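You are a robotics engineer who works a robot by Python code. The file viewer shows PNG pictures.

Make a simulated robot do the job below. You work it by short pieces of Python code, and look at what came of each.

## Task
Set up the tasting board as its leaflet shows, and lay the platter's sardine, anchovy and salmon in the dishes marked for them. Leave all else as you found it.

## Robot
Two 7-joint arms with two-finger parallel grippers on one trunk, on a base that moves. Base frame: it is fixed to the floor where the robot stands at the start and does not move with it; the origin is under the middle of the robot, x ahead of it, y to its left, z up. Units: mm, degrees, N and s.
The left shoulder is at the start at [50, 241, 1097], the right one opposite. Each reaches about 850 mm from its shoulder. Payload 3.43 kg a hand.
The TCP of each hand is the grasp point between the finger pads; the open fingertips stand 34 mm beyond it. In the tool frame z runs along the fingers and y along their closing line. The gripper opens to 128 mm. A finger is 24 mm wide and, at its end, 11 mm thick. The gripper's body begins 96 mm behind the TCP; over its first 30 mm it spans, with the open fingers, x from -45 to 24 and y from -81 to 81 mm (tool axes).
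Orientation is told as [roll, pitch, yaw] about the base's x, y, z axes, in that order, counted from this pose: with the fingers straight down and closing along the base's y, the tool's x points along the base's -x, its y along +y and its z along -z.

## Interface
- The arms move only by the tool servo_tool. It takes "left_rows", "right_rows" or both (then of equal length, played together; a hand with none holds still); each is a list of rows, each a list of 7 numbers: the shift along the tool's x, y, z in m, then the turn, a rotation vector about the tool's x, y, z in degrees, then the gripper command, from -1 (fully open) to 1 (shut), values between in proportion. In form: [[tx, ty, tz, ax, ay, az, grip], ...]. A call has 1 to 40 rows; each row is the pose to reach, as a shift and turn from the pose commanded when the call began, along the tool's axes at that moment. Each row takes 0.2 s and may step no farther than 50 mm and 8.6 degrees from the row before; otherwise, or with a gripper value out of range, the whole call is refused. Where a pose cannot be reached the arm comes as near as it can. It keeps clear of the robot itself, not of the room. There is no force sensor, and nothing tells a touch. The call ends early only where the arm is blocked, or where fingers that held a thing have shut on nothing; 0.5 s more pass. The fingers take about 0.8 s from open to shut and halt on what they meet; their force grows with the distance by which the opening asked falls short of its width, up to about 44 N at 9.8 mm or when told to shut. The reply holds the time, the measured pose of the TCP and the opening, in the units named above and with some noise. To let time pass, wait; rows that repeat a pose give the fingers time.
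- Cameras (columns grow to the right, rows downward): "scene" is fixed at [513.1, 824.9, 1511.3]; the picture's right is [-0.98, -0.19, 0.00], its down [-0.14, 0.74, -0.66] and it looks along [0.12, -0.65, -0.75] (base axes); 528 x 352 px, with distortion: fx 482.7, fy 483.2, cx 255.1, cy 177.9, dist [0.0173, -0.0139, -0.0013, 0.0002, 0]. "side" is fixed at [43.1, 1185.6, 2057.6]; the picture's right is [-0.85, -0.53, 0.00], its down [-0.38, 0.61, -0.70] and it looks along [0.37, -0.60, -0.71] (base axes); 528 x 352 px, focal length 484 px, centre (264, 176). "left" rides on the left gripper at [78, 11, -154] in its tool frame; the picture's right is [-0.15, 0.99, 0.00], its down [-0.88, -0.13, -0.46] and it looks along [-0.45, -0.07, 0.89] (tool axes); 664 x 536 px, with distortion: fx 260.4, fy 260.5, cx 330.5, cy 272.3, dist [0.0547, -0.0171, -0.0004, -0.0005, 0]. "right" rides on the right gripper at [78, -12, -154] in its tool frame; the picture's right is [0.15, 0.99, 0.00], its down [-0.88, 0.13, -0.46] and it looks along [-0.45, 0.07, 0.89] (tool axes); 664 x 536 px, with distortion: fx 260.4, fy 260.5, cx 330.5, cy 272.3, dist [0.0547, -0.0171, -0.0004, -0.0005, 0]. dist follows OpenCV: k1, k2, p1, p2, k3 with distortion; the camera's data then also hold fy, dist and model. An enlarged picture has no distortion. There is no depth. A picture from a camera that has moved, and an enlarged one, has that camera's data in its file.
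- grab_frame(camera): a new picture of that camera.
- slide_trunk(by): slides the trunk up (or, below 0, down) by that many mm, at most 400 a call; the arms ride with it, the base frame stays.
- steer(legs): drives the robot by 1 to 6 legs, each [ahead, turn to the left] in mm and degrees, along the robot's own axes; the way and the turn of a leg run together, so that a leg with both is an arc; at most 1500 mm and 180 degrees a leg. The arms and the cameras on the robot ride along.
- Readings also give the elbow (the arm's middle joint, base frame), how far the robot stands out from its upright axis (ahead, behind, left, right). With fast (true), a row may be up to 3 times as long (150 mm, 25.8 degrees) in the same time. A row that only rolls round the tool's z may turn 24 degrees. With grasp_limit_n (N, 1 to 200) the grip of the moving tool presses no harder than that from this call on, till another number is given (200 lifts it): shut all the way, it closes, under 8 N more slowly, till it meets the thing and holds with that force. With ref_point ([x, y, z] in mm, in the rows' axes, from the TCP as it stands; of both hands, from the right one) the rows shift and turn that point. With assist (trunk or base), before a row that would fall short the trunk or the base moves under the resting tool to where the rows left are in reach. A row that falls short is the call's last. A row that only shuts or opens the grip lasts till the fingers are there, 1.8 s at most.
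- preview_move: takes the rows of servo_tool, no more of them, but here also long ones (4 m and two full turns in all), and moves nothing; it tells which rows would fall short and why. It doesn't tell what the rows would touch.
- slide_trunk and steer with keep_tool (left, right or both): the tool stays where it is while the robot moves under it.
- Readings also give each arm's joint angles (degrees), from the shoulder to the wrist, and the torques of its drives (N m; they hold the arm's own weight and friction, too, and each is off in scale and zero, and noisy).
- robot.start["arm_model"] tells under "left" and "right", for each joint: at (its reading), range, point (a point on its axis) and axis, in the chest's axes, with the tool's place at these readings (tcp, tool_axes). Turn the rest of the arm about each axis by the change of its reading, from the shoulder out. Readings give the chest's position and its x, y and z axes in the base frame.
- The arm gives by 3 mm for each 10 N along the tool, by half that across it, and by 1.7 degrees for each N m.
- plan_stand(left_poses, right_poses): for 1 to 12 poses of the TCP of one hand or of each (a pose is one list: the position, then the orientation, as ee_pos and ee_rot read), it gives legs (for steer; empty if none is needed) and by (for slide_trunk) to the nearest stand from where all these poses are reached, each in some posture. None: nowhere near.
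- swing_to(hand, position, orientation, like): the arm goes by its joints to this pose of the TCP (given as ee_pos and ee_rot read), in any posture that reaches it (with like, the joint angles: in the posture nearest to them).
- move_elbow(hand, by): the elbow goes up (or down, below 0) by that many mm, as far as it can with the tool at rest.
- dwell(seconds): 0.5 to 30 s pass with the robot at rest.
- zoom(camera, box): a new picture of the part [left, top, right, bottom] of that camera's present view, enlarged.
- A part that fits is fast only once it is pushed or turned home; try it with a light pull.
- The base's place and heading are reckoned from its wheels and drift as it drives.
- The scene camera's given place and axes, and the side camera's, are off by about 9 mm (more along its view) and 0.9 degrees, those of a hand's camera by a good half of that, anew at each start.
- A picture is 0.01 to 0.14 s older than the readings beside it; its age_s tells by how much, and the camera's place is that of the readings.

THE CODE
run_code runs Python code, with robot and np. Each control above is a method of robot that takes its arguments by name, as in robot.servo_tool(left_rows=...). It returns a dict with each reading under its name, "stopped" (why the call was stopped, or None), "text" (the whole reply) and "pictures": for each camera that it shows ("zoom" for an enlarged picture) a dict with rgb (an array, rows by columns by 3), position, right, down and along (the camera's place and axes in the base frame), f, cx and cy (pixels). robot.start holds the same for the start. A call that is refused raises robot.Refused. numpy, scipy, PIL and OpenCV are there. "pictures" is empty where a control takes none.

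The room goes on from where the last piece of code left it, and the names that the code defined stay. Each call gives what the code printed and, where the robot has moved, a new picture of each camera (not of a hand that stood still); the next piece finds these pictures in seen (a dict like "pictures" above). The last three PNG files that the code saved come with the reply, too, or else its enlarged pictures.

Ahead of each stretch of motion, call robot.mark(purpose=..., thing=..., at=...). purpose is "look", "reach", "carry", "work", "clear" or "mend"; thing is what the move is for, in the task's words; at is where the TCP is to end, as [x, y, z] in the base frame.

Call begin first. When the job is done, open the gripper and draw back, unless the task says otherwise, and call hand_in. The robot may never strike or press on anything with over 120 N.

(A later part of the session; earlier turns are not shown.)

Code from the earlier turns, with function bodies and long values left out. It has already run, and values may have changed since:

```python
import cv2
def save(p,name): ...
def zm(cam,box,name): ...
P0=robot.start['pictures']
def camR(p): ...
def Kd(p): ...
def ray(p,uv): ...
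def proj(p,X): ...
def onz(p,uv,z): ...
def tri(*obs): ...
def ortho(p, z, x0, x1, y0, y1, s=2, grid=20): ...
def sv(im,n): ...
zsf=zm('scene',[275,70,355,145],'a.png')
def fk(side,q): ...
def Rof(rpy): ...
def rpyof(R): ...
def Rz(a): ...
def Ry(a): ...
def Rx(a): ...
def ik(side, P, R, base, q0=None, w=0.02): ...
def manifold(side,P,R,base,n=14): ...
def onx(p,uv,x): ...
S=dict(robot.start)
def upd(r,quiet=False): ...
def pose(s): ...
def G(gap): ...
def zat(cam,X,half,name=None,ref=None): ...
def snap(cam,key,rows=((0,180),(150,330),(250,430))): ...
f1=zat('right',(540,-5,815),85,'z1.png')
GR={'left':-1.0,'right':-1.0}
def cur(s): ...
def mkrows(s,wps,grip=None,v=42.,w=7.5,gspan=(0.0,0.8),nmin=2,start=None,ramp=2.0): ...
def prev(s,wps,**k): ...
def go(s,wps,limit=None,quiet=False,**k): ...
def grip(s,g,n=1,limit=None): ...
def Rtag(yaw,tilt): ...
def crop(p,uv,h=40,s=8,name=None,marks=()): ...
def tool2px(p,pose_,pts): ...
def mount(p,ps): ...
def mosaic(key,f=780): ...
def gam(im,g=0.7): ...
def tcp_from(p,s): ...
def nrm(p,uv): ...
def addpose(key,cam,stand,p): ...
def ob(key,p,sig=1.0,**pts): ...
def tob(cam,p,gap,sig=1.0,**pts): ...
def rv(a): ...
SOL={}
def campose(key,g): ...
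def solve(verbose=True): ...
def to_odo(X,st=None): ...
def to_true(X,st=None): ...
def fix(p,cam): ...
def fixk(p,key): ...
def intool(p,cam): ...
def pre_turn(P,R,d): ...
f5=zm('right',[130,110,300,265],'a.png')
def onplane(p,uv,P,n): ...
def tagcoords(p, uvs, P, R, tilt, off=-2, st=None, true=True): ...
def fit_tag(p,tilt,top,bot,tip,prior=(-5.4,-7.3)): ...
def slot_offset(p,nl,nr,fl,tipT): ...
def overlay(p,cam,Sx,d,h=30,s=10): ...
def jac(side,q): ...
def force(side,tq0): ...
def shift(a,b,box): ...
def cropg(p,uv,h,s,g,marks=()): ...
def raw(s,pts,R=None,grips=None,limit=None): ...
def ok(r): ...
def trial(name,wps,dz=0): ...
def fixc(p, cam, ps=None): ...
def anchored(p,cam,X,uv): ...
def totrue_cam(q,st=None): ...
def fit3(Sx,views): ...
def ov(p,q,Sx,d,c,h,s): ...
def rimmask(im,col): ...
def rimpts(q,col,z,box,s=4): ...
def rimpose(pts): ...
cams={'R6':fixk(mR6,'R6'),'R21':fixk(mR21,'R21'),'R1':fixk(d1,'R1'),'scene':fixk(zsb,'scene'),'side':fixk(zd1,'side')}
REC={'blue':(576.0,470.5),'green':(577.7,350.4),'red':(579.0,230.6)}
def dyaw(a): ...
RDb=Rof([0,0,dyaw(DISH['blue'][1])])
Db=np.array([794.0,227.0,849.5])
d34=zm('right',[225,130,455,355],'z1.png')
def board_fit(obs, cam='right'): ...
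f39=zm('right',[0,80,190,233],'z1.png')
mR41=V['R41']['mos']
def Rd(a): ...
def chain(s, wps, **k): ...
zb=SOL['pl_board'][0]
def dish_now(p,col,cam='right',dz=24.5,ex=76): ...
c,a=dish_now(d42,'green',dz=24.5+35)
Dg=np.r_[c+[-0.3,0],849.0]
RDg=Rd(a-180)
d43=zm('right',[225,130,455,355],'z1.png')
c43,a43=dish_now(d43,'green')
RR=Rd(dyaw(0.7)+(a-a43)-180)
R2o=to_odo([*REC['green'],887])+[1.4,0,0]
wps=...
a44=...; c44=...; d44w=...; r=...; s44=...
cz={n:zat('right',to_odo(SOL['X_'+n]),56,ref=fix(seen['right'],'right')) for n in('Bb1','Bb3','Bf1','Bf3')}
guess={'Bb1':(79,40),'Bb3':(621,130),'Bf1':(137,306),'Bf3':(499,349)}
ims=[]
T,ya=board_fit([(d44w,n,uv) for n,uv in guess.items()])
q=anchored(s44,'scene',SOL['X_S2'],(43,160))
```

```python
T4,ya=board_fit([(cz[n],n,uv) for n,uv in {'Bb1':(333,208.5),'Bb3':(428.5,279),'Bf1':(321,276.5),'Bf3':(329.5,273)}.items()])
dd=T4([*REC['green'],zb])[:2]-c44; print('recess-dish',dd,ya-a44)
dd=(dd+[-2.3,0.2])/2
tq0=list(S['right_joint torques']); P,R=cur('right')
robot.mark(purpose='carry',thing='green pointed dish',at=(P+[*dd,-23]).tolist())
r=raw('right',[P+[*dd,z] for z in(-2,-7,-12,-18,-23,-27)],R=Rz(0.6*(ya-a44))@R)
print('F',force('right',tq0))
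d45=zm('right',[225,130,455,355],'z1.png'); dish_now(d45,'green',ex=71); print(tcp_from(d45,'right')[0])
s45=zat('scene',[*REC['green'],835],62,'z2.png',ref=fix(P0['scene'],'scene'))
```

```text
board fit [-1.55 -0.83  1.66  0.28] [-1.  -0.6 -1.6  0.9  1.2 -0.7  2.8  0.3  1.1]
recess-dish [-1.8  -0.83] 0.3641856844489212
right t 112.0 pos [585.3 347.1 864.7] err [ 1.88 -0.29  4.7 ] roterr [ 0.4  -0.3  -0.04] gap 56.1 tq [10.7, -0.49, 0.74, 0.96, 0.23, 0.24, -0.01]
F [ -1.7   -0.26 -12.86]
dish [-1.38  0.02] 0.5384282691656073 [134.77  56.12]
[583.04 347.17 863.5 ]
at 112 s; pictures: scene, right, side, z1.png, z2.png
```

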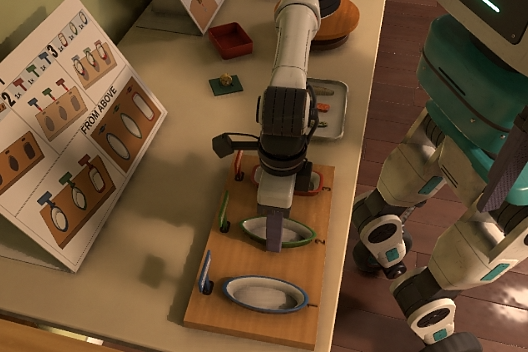

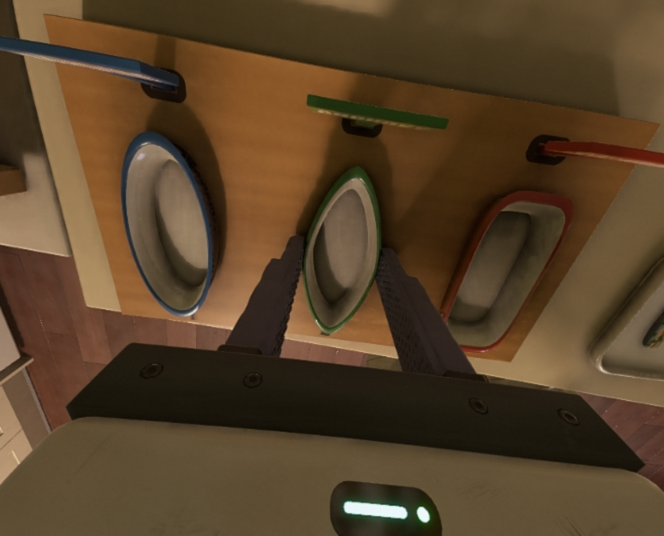

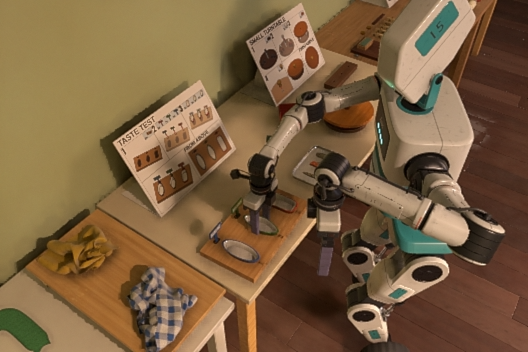

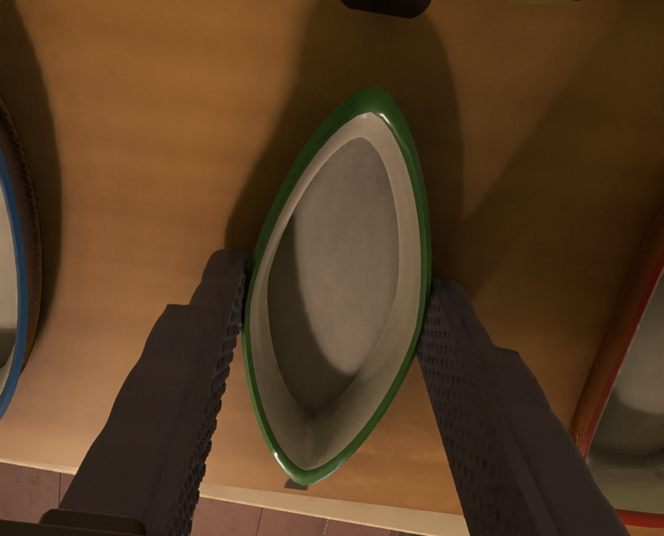

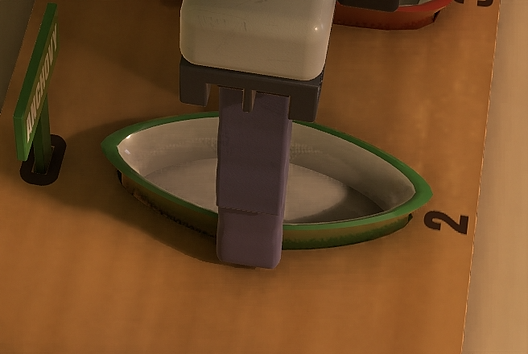

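```python
q41=fixk(mR41,'R41'); q1=fixk(f1,'R1'); q39=totrue_cam(fix(f39,'right'),3); q5=totrue_cam(fix(f5,'right'),1); qsf=fixk(zsf,'scene')
print('salmon top +y near',tri((q39,(120,153)),(q41,(990,296)),(qsf,(322,178))))
print('salmon bottom +y near',tri((q39,(155,152)),(qsf,(318,201))), 'far',tri((q39,(219,433)),(qsf,(187,181)),(q1,(324,415))))
print('salmon top far +y',tri((q39,(186,435)),(q41,(1130,443)),(q1,(308,413))),' -y',tri((q39,(103,398)),(q41,(1082,480)),(q1,(268,383))))
print('anchovy leaf',tri((q39,(389,313)),(q41,(1158,208)),(q1,(478,358))))
print('sardine spots',tri((q41,(996,558)),(q1,(155,335))),tri((q41,(887,505)),(q1,(139,212))))
ims=[ortho(q,806,505,605,-110,60,s=5,grid=10) for q in(q41,q1,q39,qsf)]
sv(gam(np.vstack([np.hstack(ims[:2]),np.hstack(ims[2:])]),0.8),'z1.png')
q=fixc(d45,'right'); P,_=cur('right')
sv(gam(np.hstack([ortho(q,z,P[0]-75,P[0]+75,P[1]-40,P[1]+40,s=5,grid=10) for z in(P[2]-24.5,P[2]-47.5)]+[ortho(cams['R6'],802,720,870,285,365,s=5,grid=10),ortho(fixc(d34,'right',(Db,RDb)),802,720,870,187,267,s=5,grid=10)]),0.8),'z2.png')
```

```text
salmon top +y near (array([528.2,  -9.5, 815.2]), [3.1, 0.5, 2.8])
salmon bottom +y near (array([527.6,   1. , 813.7]), [1.4, 1.4]) far (array([590.8, -11.5, 805.3]), [1.9, 2.2, 0.8])
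salmon top far +y (array([590.3, -13.1, 813.9]), [1.5, 1.2, 2.2])  -y (array([585.2, -30.7, 812.1]), [0.7, 0.3, 1.0])
anchovy leaf (array([553.4,  39.4, 809.9]), [1.8, 0.8, 1.1])
sardine spots (array([578.3, -67.8, 820.1]), [0.0, 0.0]) (array([540.1, -77.6, 818.2]), [1.3, 1.3])
at 112 s; pictures: z1.png, z2.png
```

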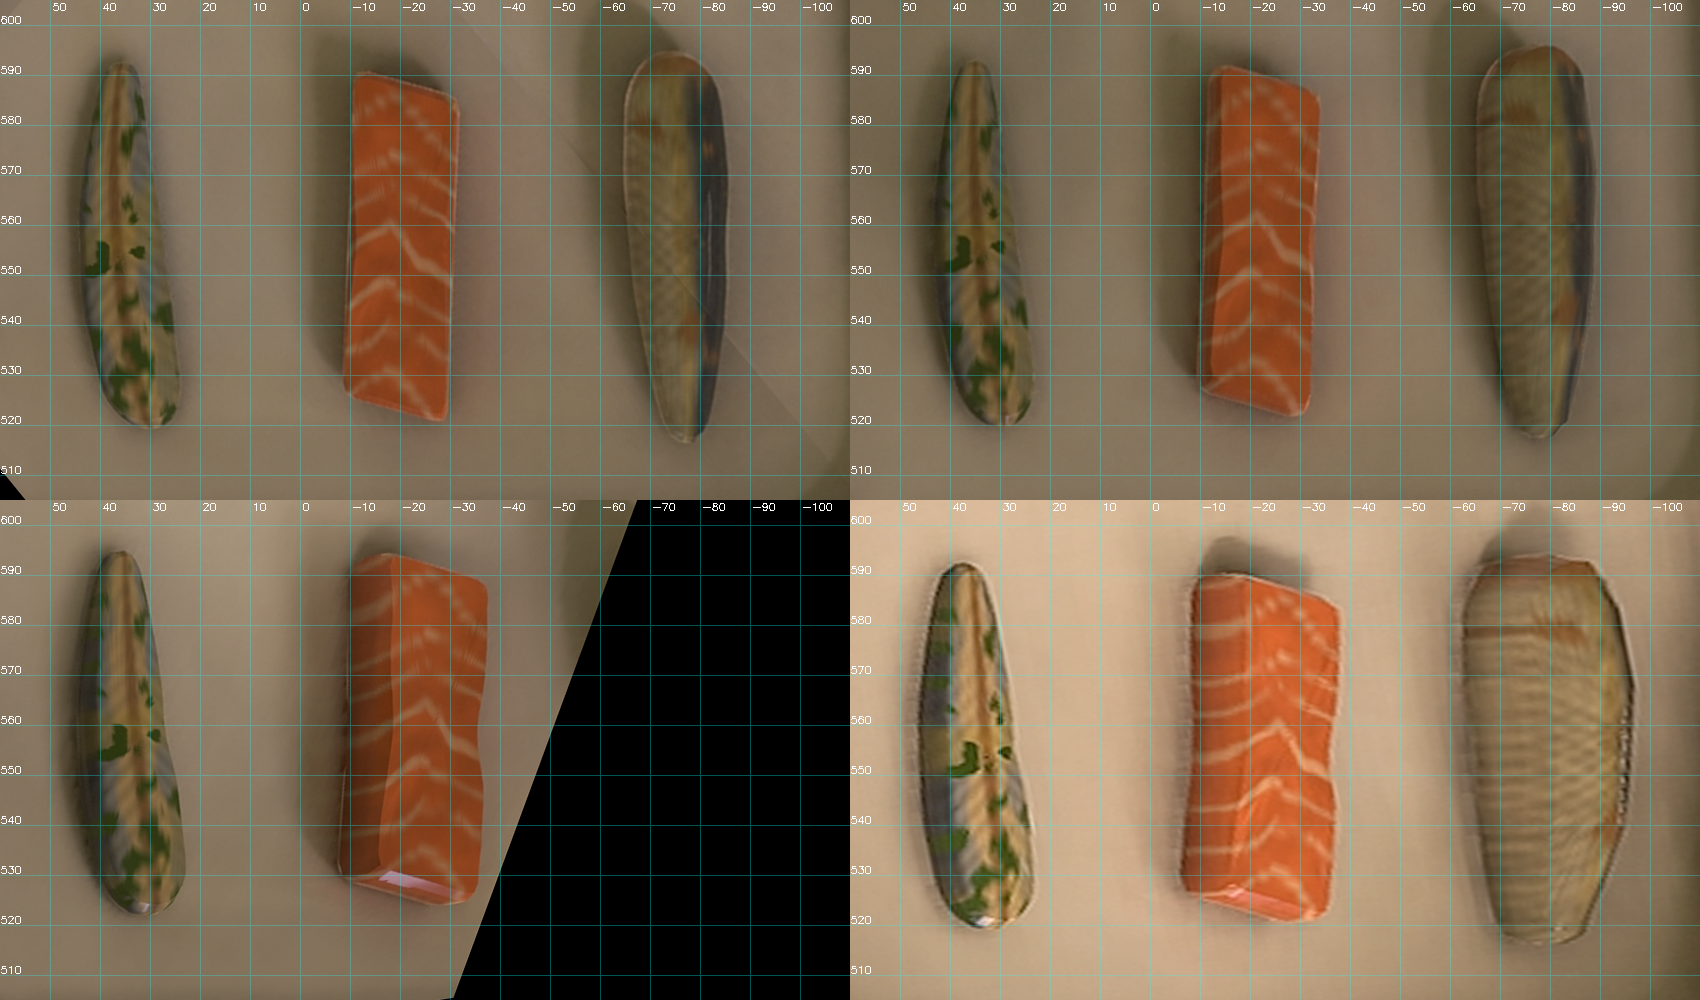

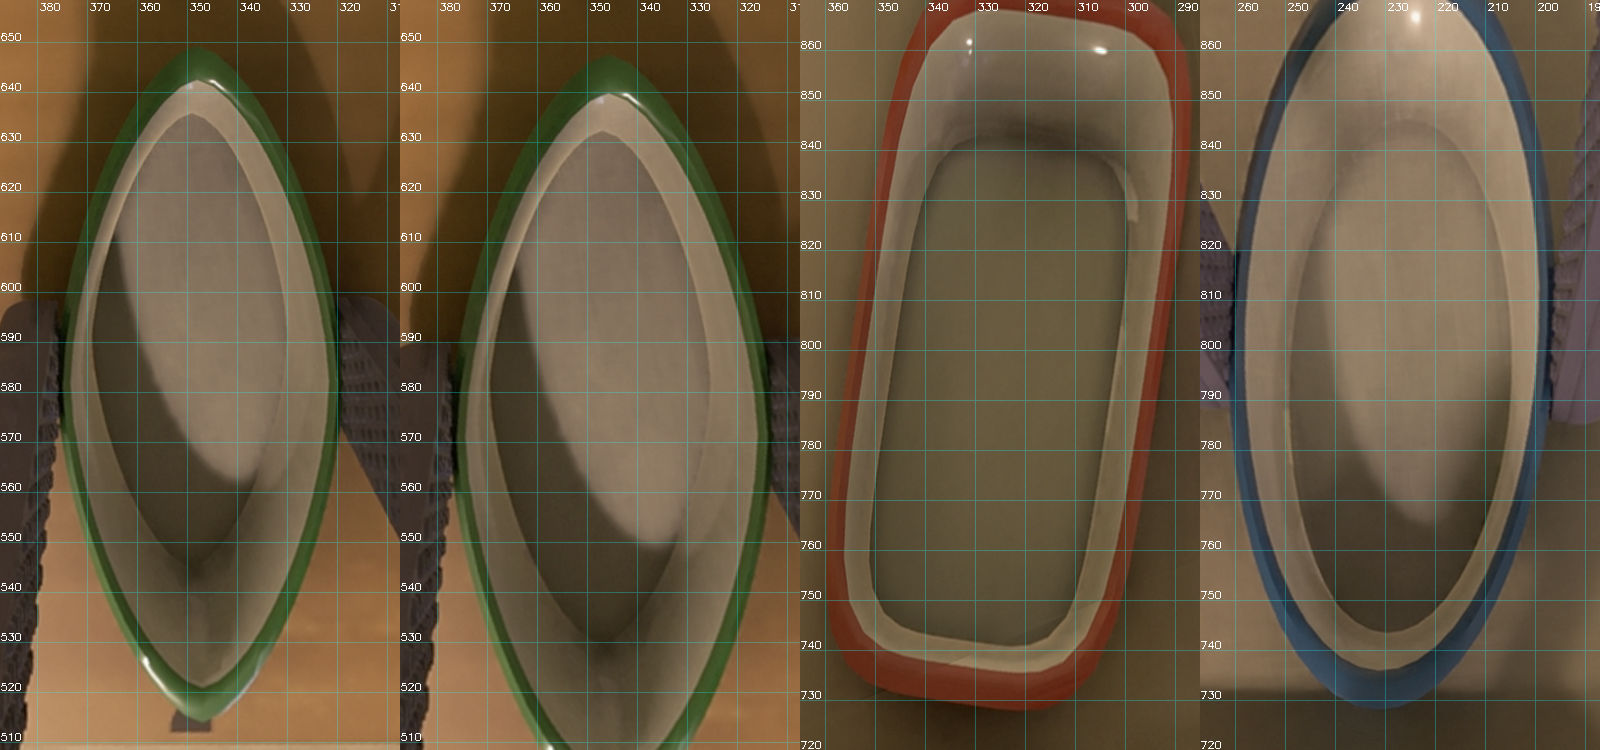

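```python
FISH={'anchovy':((552.5,35.0),3.3),'salmon':((556,-20.0),-1.8),'sardine':((561,-74.0),0.5)}
Fa=to_odo([*FISH['anchovy'][0],838]); Fs=to_odo([*FISH['salmon'][0],840]); Fd=to_odo([*FISH['sardine'][0],842])
R180=Rd(-180); R3o=to_odo([*REC['red'],864]); R2o=to_odo([*REC['green'],864]); P,R=cur('right')
print(Fa,Fs,Fd,R3o)
up=np.array([0,0,60.])
w=[(P+[0,0,45],R),(Fa+up,R180),(Fa,R180),(Fa+up,R180),(R2o+[0,0,40],R180),(R2o,R180),(R2o+[0,0,40],R180),(Fs+up,R180),(Fs,R180),(Fs+up,R180),(R3o+[0,0,40],R180),(R3o,R180),(R3o+[0,0,40],R180),(Fd+up,R180),(Fd,R180),(Fd+up,R180),((680,100,905),Rd(-195)),((740,240,905),Rd(-205))]
r=chain('right',w,v=75,w=12)
```

```text
[556.74  32.48 838.  ] [559.86 -22.55 840.  ] [564.5  -76.58 842.  ] [584.56 227.89 864.  ]
35 every row is in reach
at 112 s; pictures: scene, side
```

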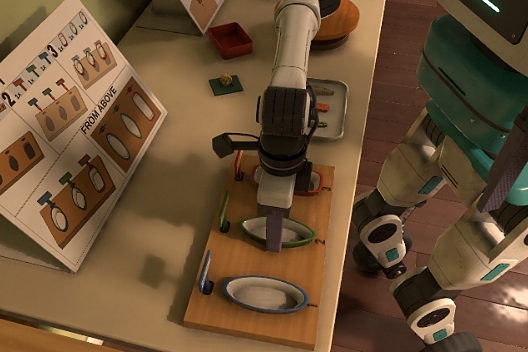

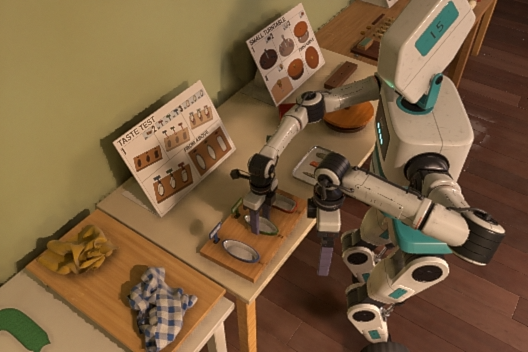

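```python
P,R=cur('right'); DC={'green':P[:2]+[-1.38+0.4,0.0]}
robot.mark(purpose='clear',thing='green pointed dish',at=(P+[0,0,40]).tolist())
r=raw('right',[P+[0,0,3.5],P+[0,0,3.5]],grips=[1.0,G(72)])
d46=zm('right',[225,130,455,355],'a.png'); c46,a46=dish_now(d46,'green',ex=71); DC['green']=c46
P,R=cur('right'); Ra=Rd(dyaw(FISH['anchovy'][1])-180)
robot.mark(purpose='reach',thing='anchovy',at=Fa.tolist())
r=go('right',[(P+[0,0,26],R),((575,240,905),R),((559,62,892),Ra),(Fa+[0,0,16],Ra)],grip=G(32),gspan=(0.25,0.7),limit=6)
a47=zm('right',[270,185,414,301],'z1.png'); print(tcp_from(a47,'right')[0],cur('right')[0])
s47=zat('scene',[*FISH['anchovy'][0],815],44,'z2.png',ref=fix(P0['scene'],'scene'))
a47w=zm('right',[280,150,560,376],'a.png')
P,_=cur('right'); q=fixc(a47w,'right'); sv(gam(ortho(q,806,505,605,-110,70,s=5,grid=10),0.8),'z3.png')
```

```text
right t 112.7 pos [584.6 347.8 862.1] err [ 1.18  0.41 -1.4 ] roterr [-0.2  -0.   -0.14] gap 72.0 tq [16.86, -0.57, 4.07, 1.13, -0.12, -0.13, 0.02]
dish [-2.03  0.59] 0.4858874683879422 [136.26  57.3 ]
right 11 rows; t 115.4 pos [555.7  32.  852.7] err [-1.04 -0.48 -1.3 ] rot [0.2, 0.0, -177.3] roterr [-0.2  -0.01 -0.21] gap 42.0 
 q [72.9, 46.8, -89.5, 131.0, -106.7, 88.8, 110.5] tq [10.53, 1.99, 3.99, 2.14, -0.09, -0.23, -0.02] chest [203.3, 18.0, 1167.4] base [203.6, 18.1, 28.9]
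[554.22  31.23 851.14] [556.74  32.48 854.  ]
at 116 s; pictures: scene, right, side, z2.png, a.png, z3.png
```

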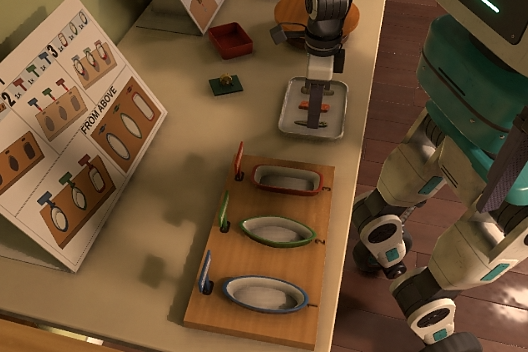

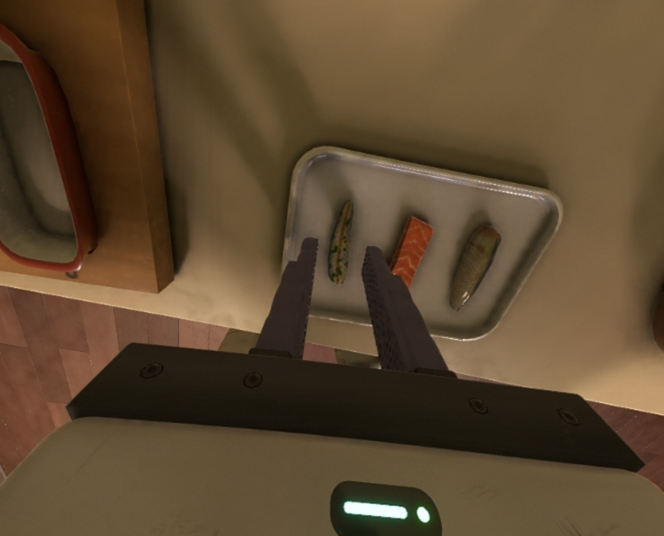

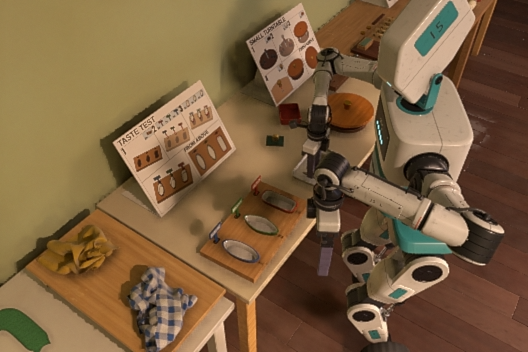

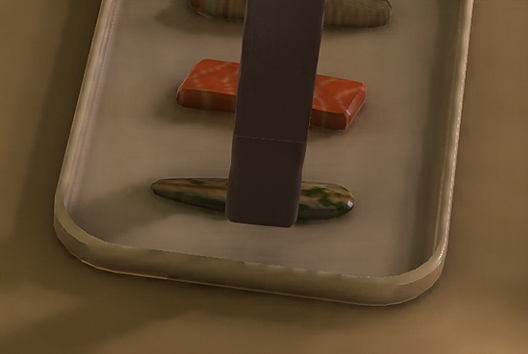

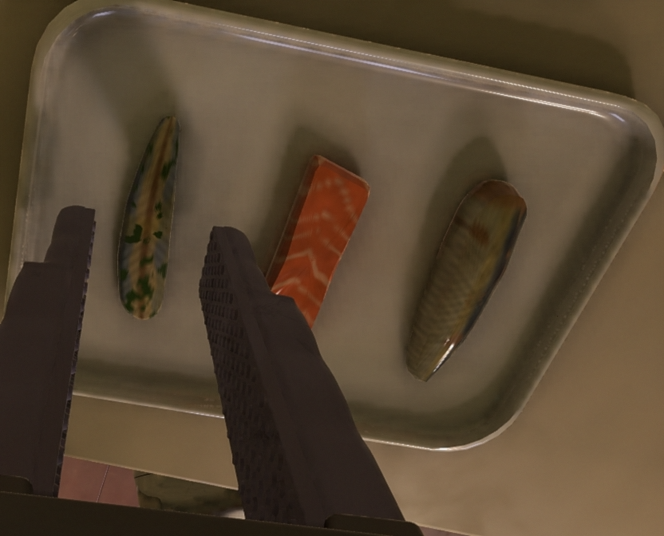

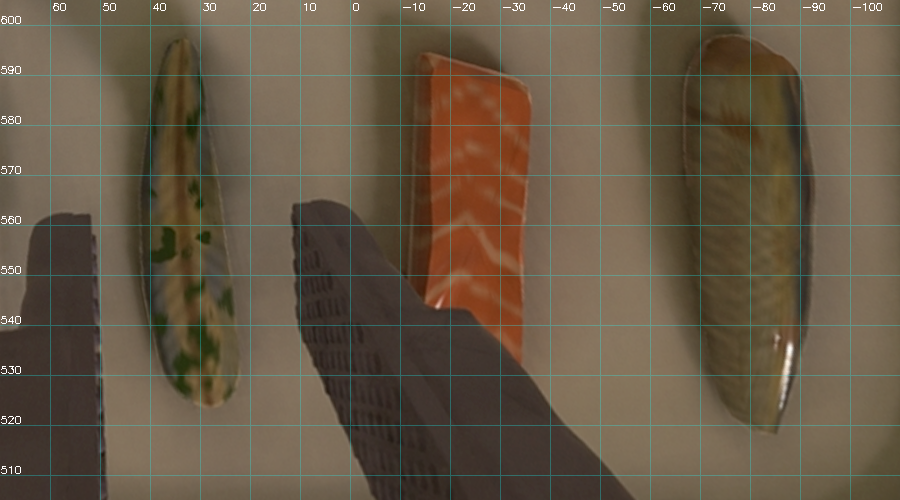

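```python
q=fixk(s47,'scene'); print('finger edge on z=804.5',onz(q,(260,224.5),804.5),'anchovy edge',onz(q,(298,219),804.5),onz(q,(222,210.5),804.5))
qt=intool(a47w,'right'); cs=[onplane(qt,uv,np.array([0,0,33.9]),np.array([0,0,1.])) for uv in[(95,208),(215,225)]]; print(cs)
qt=intool(a47,'right'); sv(cropg(a47,(340,270),190,2,0.8),'z1.png')
addpose('R47','right',4,a47w); ob('R47',a47w,2,Atip=(170,116),Leaf=(134,235),Sal1=(319,155),Sal2=(369,187)); ob('R41',mR41,2,Leaf=(1158,209),Sal1=(1130,443),Sal2=(1082,480)); ob('R1',f1,2,Leaf=(478,359),Sal1=(309,413),Sal2=(268,383)); ob('scene',zsf,3,Sal1=(187,166),Sal2=(205,145))
solve(0); print([(n,SOL['X_'+n]) for n in('Atip','Leaf','Sal1','Sal2')],SOL['n_R47'],SOL['st4'])
```

```text
finger edge on z=804.5 [550.99  48.9  804.5 ] anchovy edge [537.98  43.33 804.5 ] [565.29  44.2  804.5 ]
[array([ 12.02, -19.04,  33.9 ]), array([11.96, 19.17, 33.9 ])]
cost 66.4425766591964 [('R1', 'Bf3', [2.5, 0.4]), ('L1', 'P2b', [-3.3, 0.0]), ('R1', 'Sal1', [3.3, 0.8]), ('right', 'neR', [-2.4])]
[('Atip', array([592.54,  35.33, 804.35])), ('Leaf', array([552.65,  38.99, 810.05])), ('Sal1', array([590.2 , -12.87, 811.76])), ('Sal2', array([584.59, -30.94, 812.02]))] [ 0.12 -0.13  0.11 -0.01 -0.01 -0.01] [-4.29 -0.19  0.36]
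at 116 s; pictures: z1.png
```

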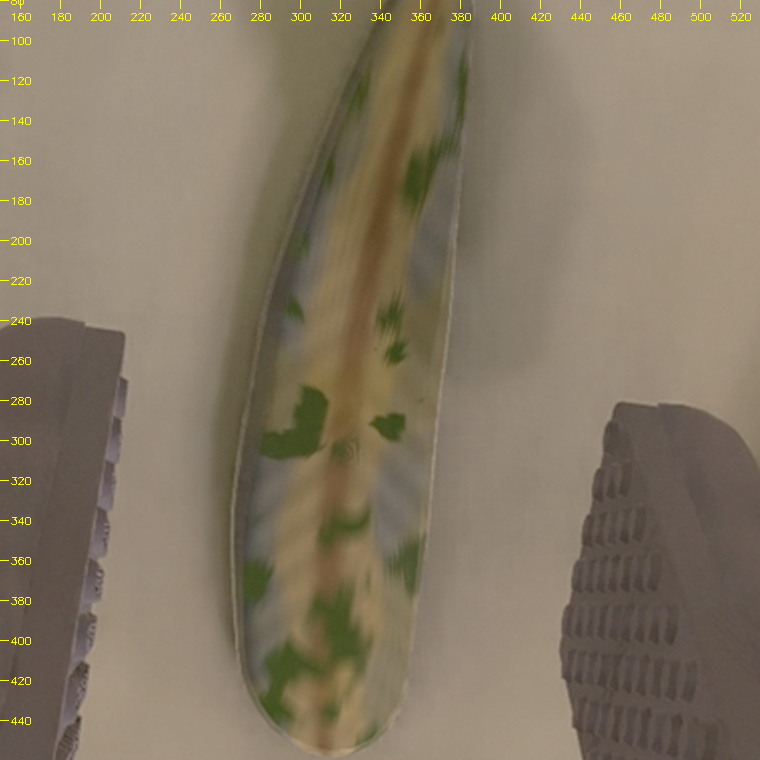

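```python
tq0=list(S['right_joint torques']); Ra=Rd(4.5-180); Fa=np.array([554.0,32.7,840.0])
robot.mark(purpose='reach',thing='anchovy',at=Fa.tolist())
r=go('right',[(Fa,Ra)],grip=G(28),v=10); print('F',force('right',tq0))
r=grip('right',1.0,limit=6)
a48=zm('right',[270,185,414,301],'z1.png'); print(tcp_from(a48,'right')[0],cur('right')[0])
s48=zat('scene',[*FISH['anchovy'][0],815],44,'z2.png',ref=fix(P0['scene'],'scene'))
s48b=zat('side',[*FISH['anchovy'][0],815],44,'z3.png',ref=fix(P0['side'],'side'))
```

```text
right 3 rows; t 116.8 pos [554.3  32.6 839.3] err [ 0.3 -0.1 -0.7] rot [0.2, 0.0, -175.5] roterr [-0.2  -0.02  0.  ] gap 27.3 
 q [71.3, 46.5, -90.8, 130.5, -109.1, 87.6, 108.9] tq [10.42, 1.73, 3.93, 2.59, -0.15, -0.13, -0.01] chest [203.3, 17.9, 1167.4] base [203.6, 18.0, 28.9]
F [-0.84 -0.17  0.64]
right gap 0.5 pos [554.1, 32.8, 839.4] [0.2, 0.0, -175.5] stopped None tq [10.72, 1.95, 3.66, 2.38, -0.16, -0.15, -0.06]
[552.48  31.66 838.83] [554.   32.7 840. ]
at 119 s; pictures: scene, right, side, z1.png, z2.png, z3.png
```

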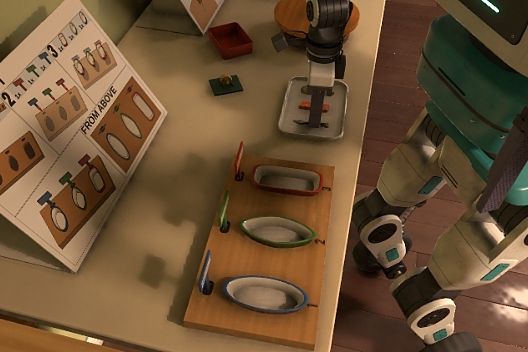

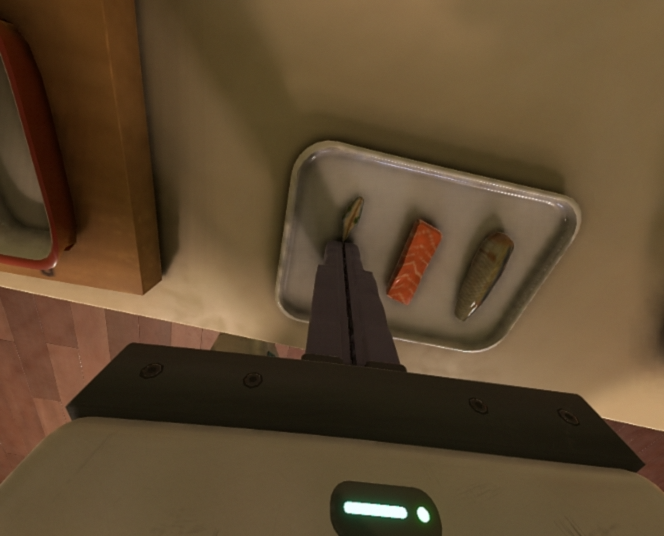

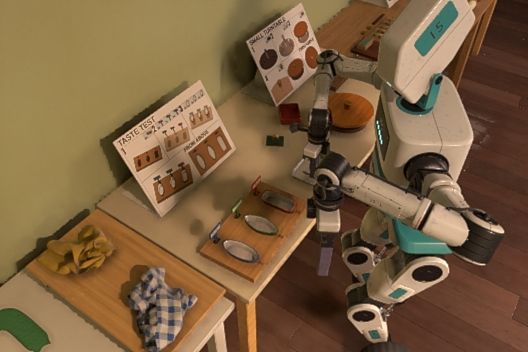

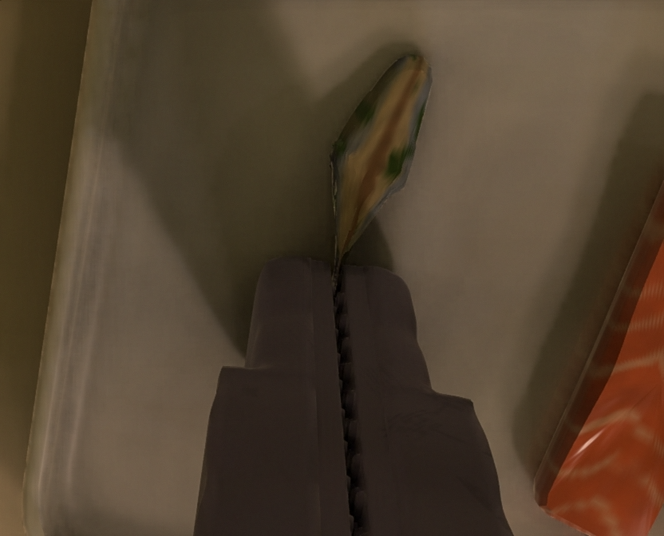

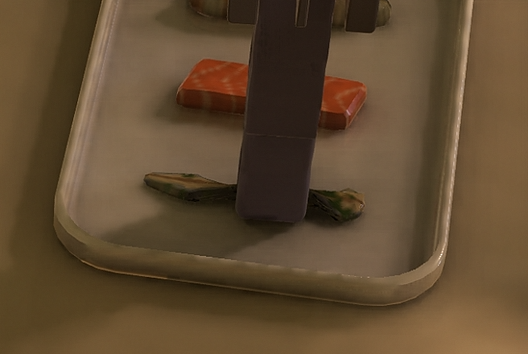

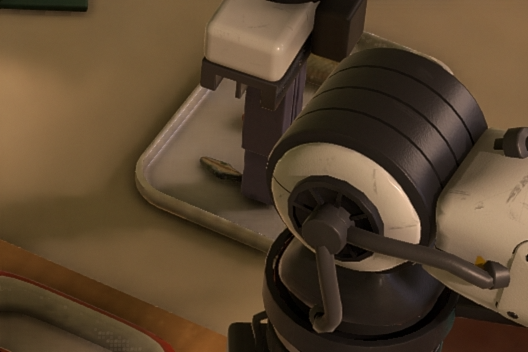

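```python
robot.mark(purpose='mend',thing='anchovy',at=Fa.tolist())
r=grip('right',G(13))
a49=zm('right',[270,185,414,301],'z1.png')
s49=zat('scene',[*FISH['anchovy'][0],815],44,'z2.png',ref=fix(P0['scene'],'scene'))
```

```text
right gap 13.4 pos [554.1, 32.8, 839.4] [0.2, 0.0, -175.5] stopped None tq [10.32, 1.82, 3.64, 1.89, -0.11, -0.09, -0.04]
at 120 s; pictures: scene, right, side, z1.png, z2.png
```

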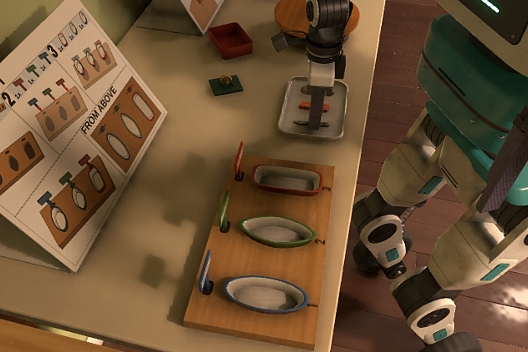

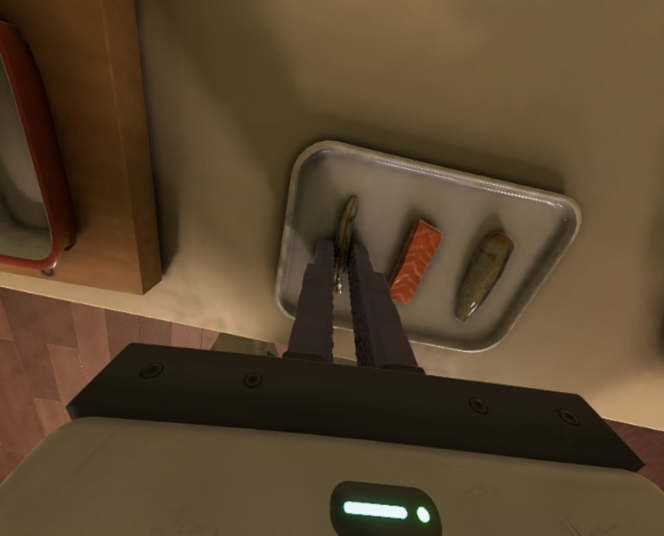

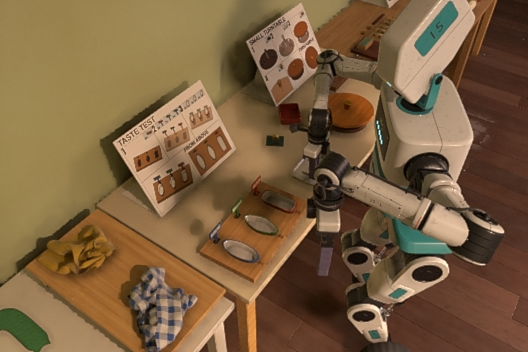

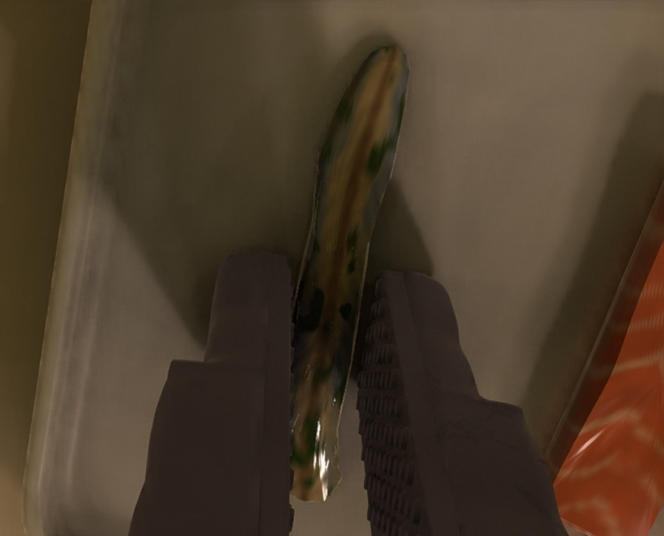

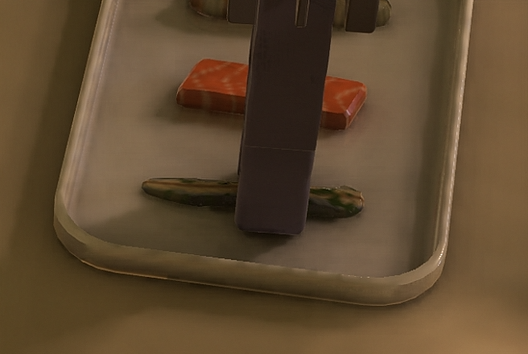

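```python
r=upd(robot.dwell(seconds=2),quiet=True); print(S['right_finger_gap'])
a50=zm('right',[270,185,414,301],'a.png')
s50=zat('scene',[*FISH['anchovy'][0],815],44,'a.png',ref=fix(P0['scene'],'scene'))
ims=[ortho(fixc(a47,'right',(np.array([556.74,32.48,854.]),Rd(dyaw(3.3)-180))),807,505,605,10,55,s=8,grid=10)]+[ortho(fixc(p,'right'),807,505,605,10,55,s=8,grid=10) for p in(a49,a50)]
sv(gam(np.hstack(ims),0.6),'z1.png')
sv(gam(np.vstack([cv2.resize(np.asarray(p['rgb'])[150:250,120:390].astype(np.uint8),None,fx=3,fy=3,interpolation=cv2.INTER_CUBIC) for p in(s47,s49,s50)]),0.7),'z2.png')
```

```text
13.4
at 122 s; pictures: scene, side, a.png, z1.png, z2.png
```

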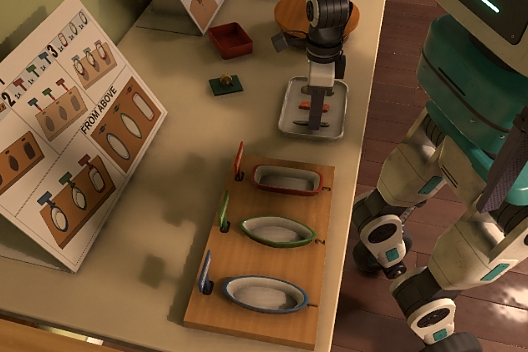

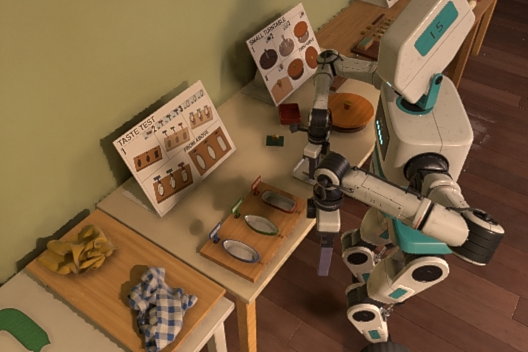

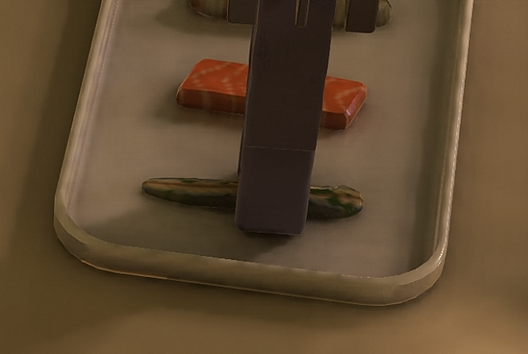

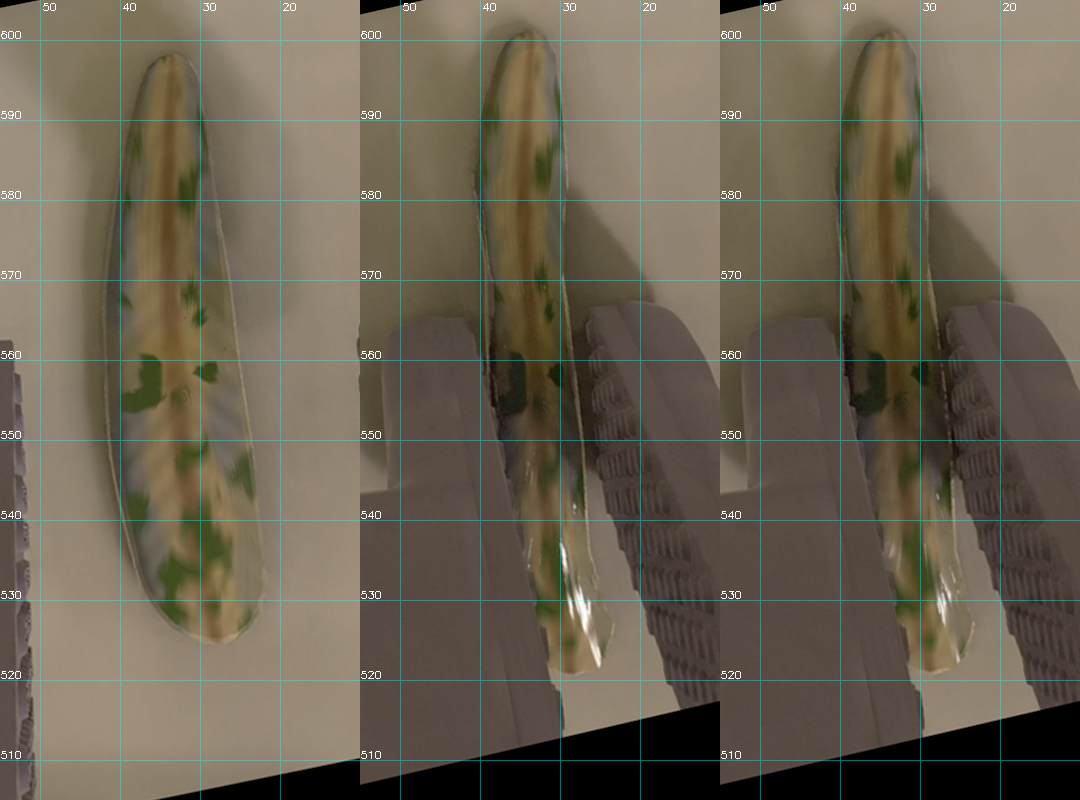

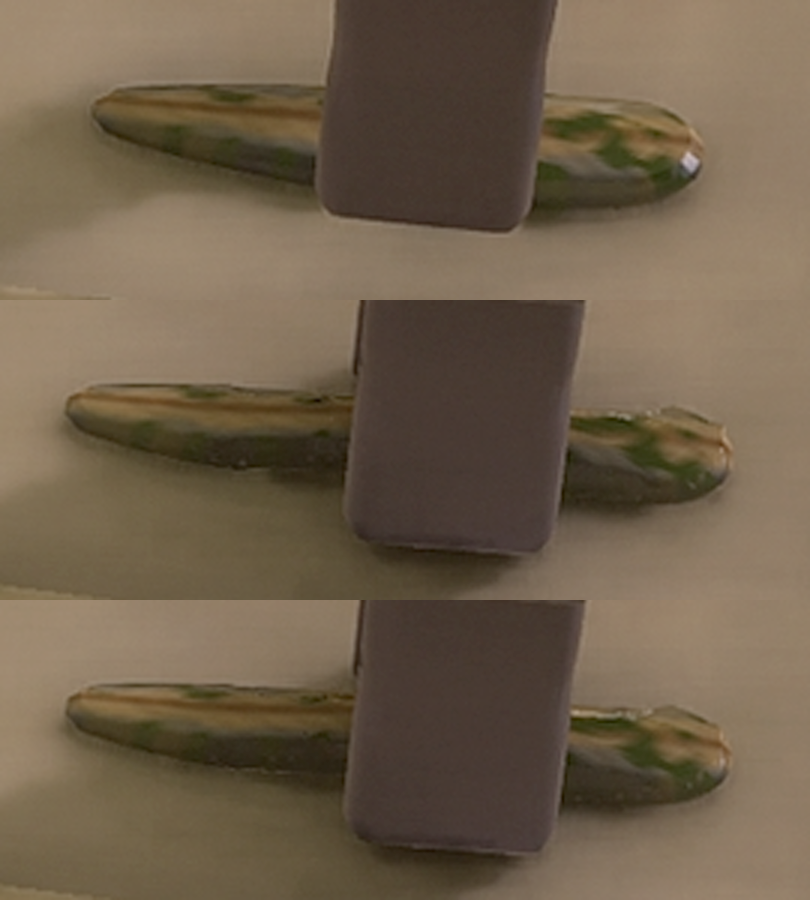

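```python
robot.mark(purpose='carry',thing='anchovy',at=[*DC['green'],855])
r=grip('right',G(9.8))
r=raw('right',[Fa+[0,0,z] for z in(3,8,14)])
a51=zm('right',[270,185,414,301],'z1.png')
s51=zat('scene',[*FISH['anchovy'][0],815],44,'z2.png',ref=fix(P0['scene'],'scene'))
l51=zat('left',Fa-[0,0,20],56,'z3.png')
```

```text
right gap 5.8 pos [554.1, 32.8, 839.5] [0.2, 0.0, -175.5] stopped None tq [11.25, 1.8, 3.67, 2.2, -0.04, -0.15, -0.01]
right t 124.0 pos [553.1  32.  853.4] err [-0.9 -0.7 -0.6] roterr [-0.1  -0.01 -0.1 ] gap 9.0 tq [11.48, 1.29, 3.64, 2.16, -0.03, -0.19, 0.01]
at 124 s; pictures: scene, right, side, z1.png, z2.png, z3.png
```

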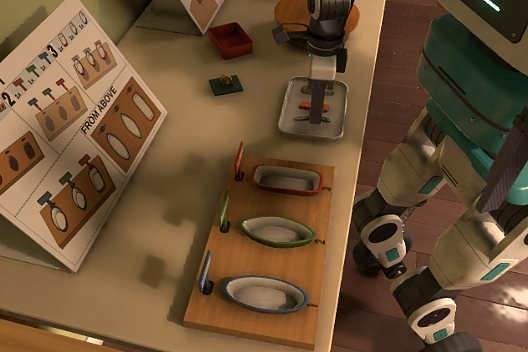

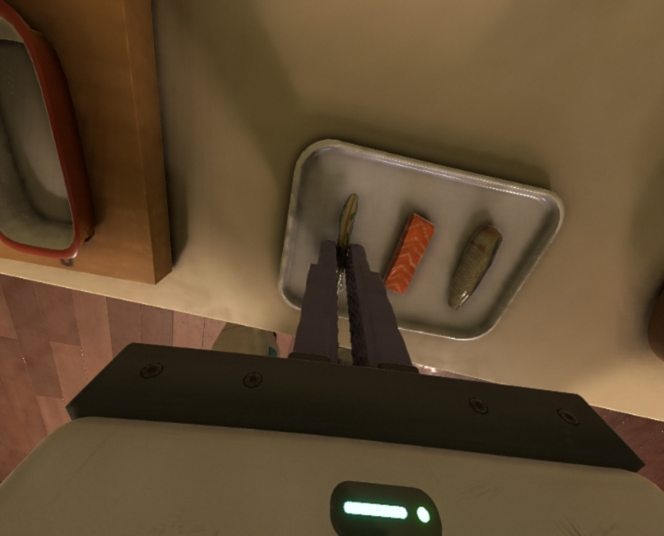

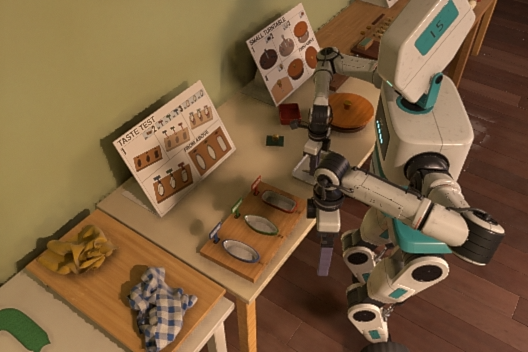

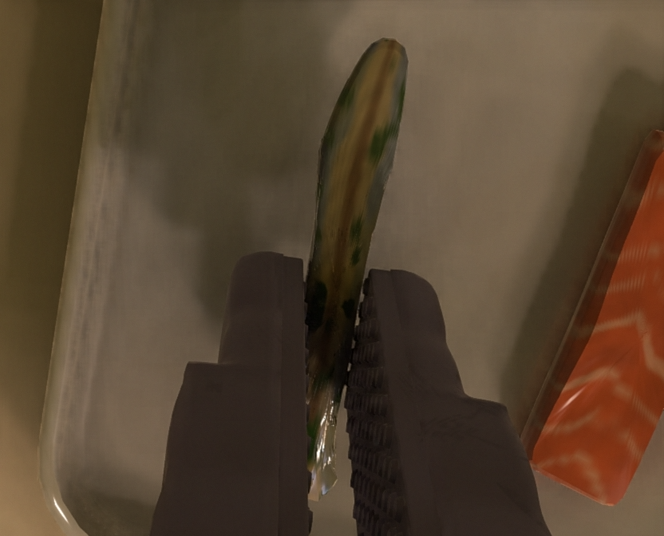

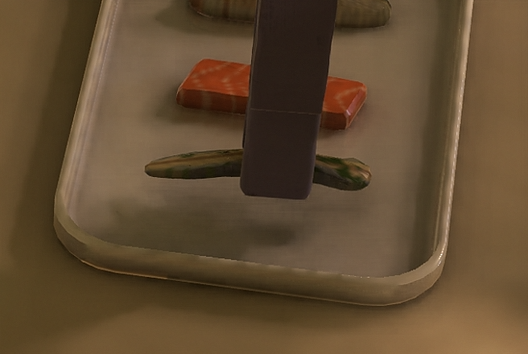

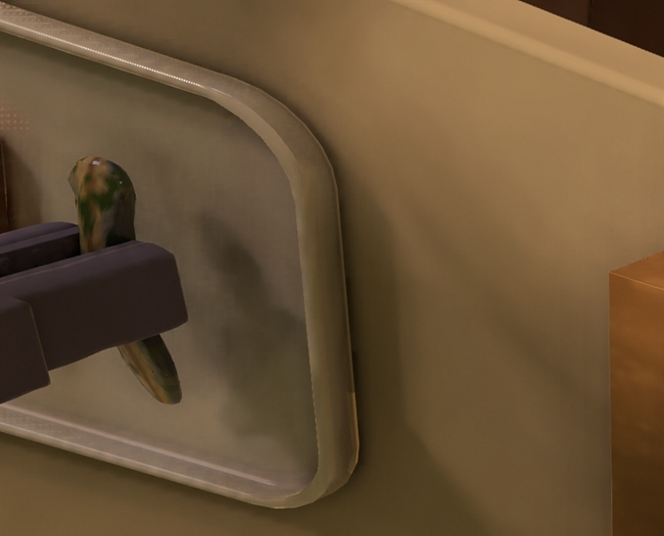

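```python
Rp=Rd(0.3+0.5-180); Pp=np.array([DC['green'][0]-3,DC['green'][1]-0.2,855.0])
robot.mark(purpose='carry',thing='anchovy',at=Pp.tolist())
r=go('right',[((556,55,890),Ra),((566,180,903),Rd(2.5-180)),(Pp+[-1,-14,42],Rp),(Pp+[0,0,20],Rp),(Pp,Rp)],v=30,ramp=3)
a52=zm('right',[225,130,455,355],'z1.png'); c52,_=dish_now(a52,'green',ex=71,dz=14.5); print(tcp_from(a52,'right')[0],cur('right')[0])
s52=zat('scene',[*REC['green'],835],50,'z2.png',ref=fix(P0['scene'],'scene'))
l52=zat('left',Pp-[0,0,20],56,'z3.png')
```

```text
right 15 rows; t 127.4 pos [579.  348.6 855.2] err [0.61 0.83 0.2 ] rot [0.1, -0.1, -179.2] roterr [-0.1  0.1  0. ] gap 9.1 
 q [78.6, -12.7, -88.0, 51.8, -101.4, 86.9, 92.8] tq [16.64, -0.56, 3.43, 1.77, -0.2, -0.22, 0.01] chest [204.4, 18.3, 1169.9] base [203.6, 18.1, 28.9]
dish [ 8.88 -0.56] 1.8593542866365298 [128.52  56.83]
[577.39 347.49 853.76] [578.39 347.77 855.  ]
at 127 s; pictures: scene, right, side, z1.png, z2.png, z3.png
```

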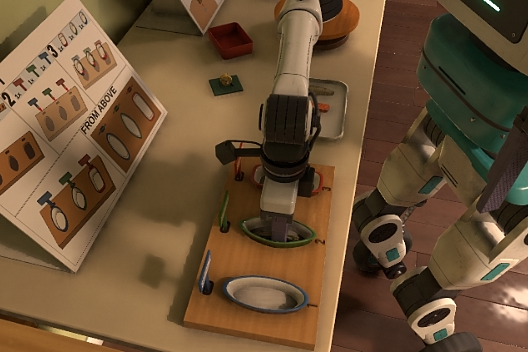

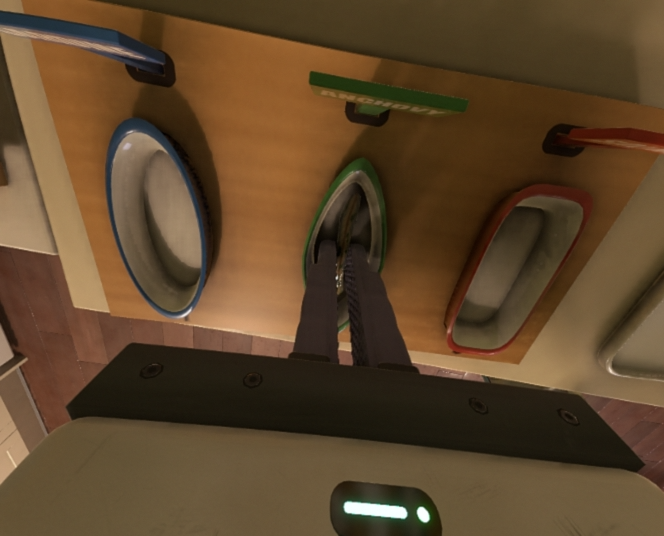

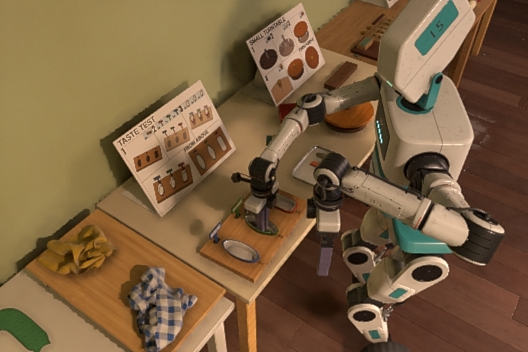

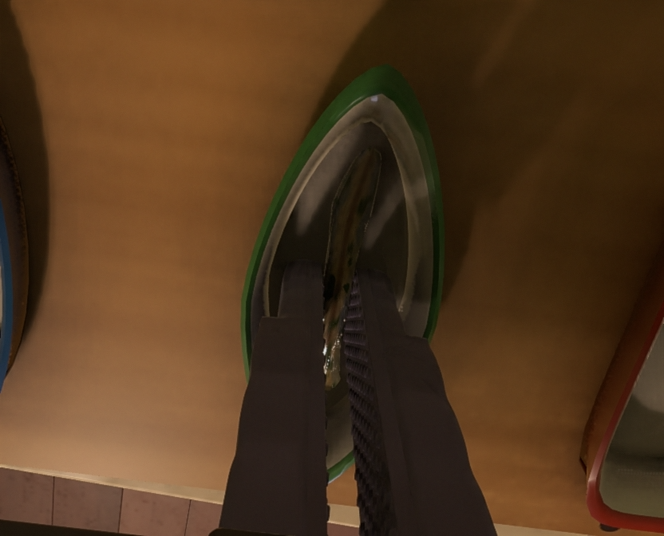

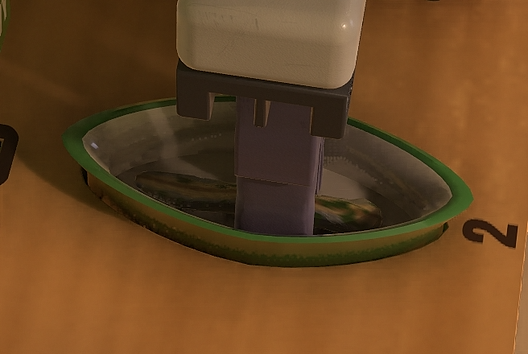

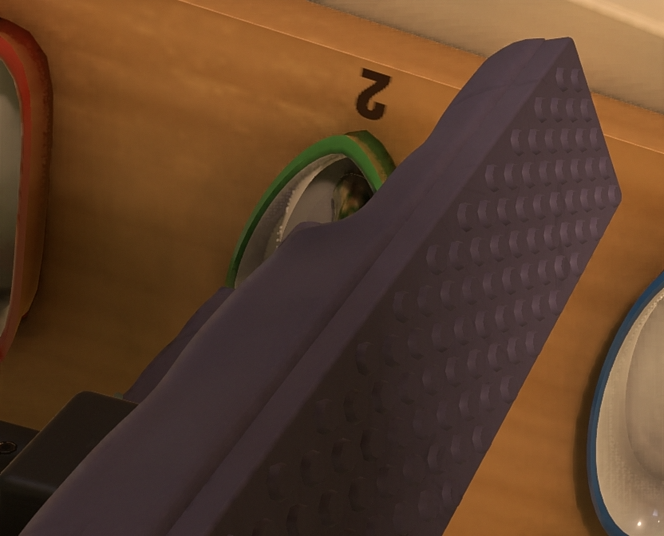

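```python
robot.mark(purpose='clear',thing='anchovy',at=(Pp+[0,0,34]).tolist())
r=raw('right',[Pp+[0.8,-0.4,-1]]*2,grips=[GR['right'],G(18)],limit=200)
r=raw('right',[Pp+[0.8,-0.4,z] for z in(3,10,21,34)])
a53=zm('right',[255,140,430,340],'z1.png')
s53=zat('scene',[*REC['green'],835],50,'z2.png',ref=fix(P0['scene'],'scene'))
```

```text
right t 128.1 pos [579.7 348.2 854.2] err [0.51 0.83 0.2 ] roterr [-0.1  0.2 -0.2] gap 17.5 tq [16.17, -0.94, 3.5, 1.38, -0.05, 0.11, -0.11]
right t 129.4 pos [580.4 347.3 888.4] err [ 1.21 -0.07 -0.6 ] roterr [-0.1  0.2 -0.2] gap 17.5 tq [17.12, -0.45, 4.71, 0.97, -0.08, -0.02, -0.1]
at 129 s; pictures: scene, right, side, z1.png, z2.png
```

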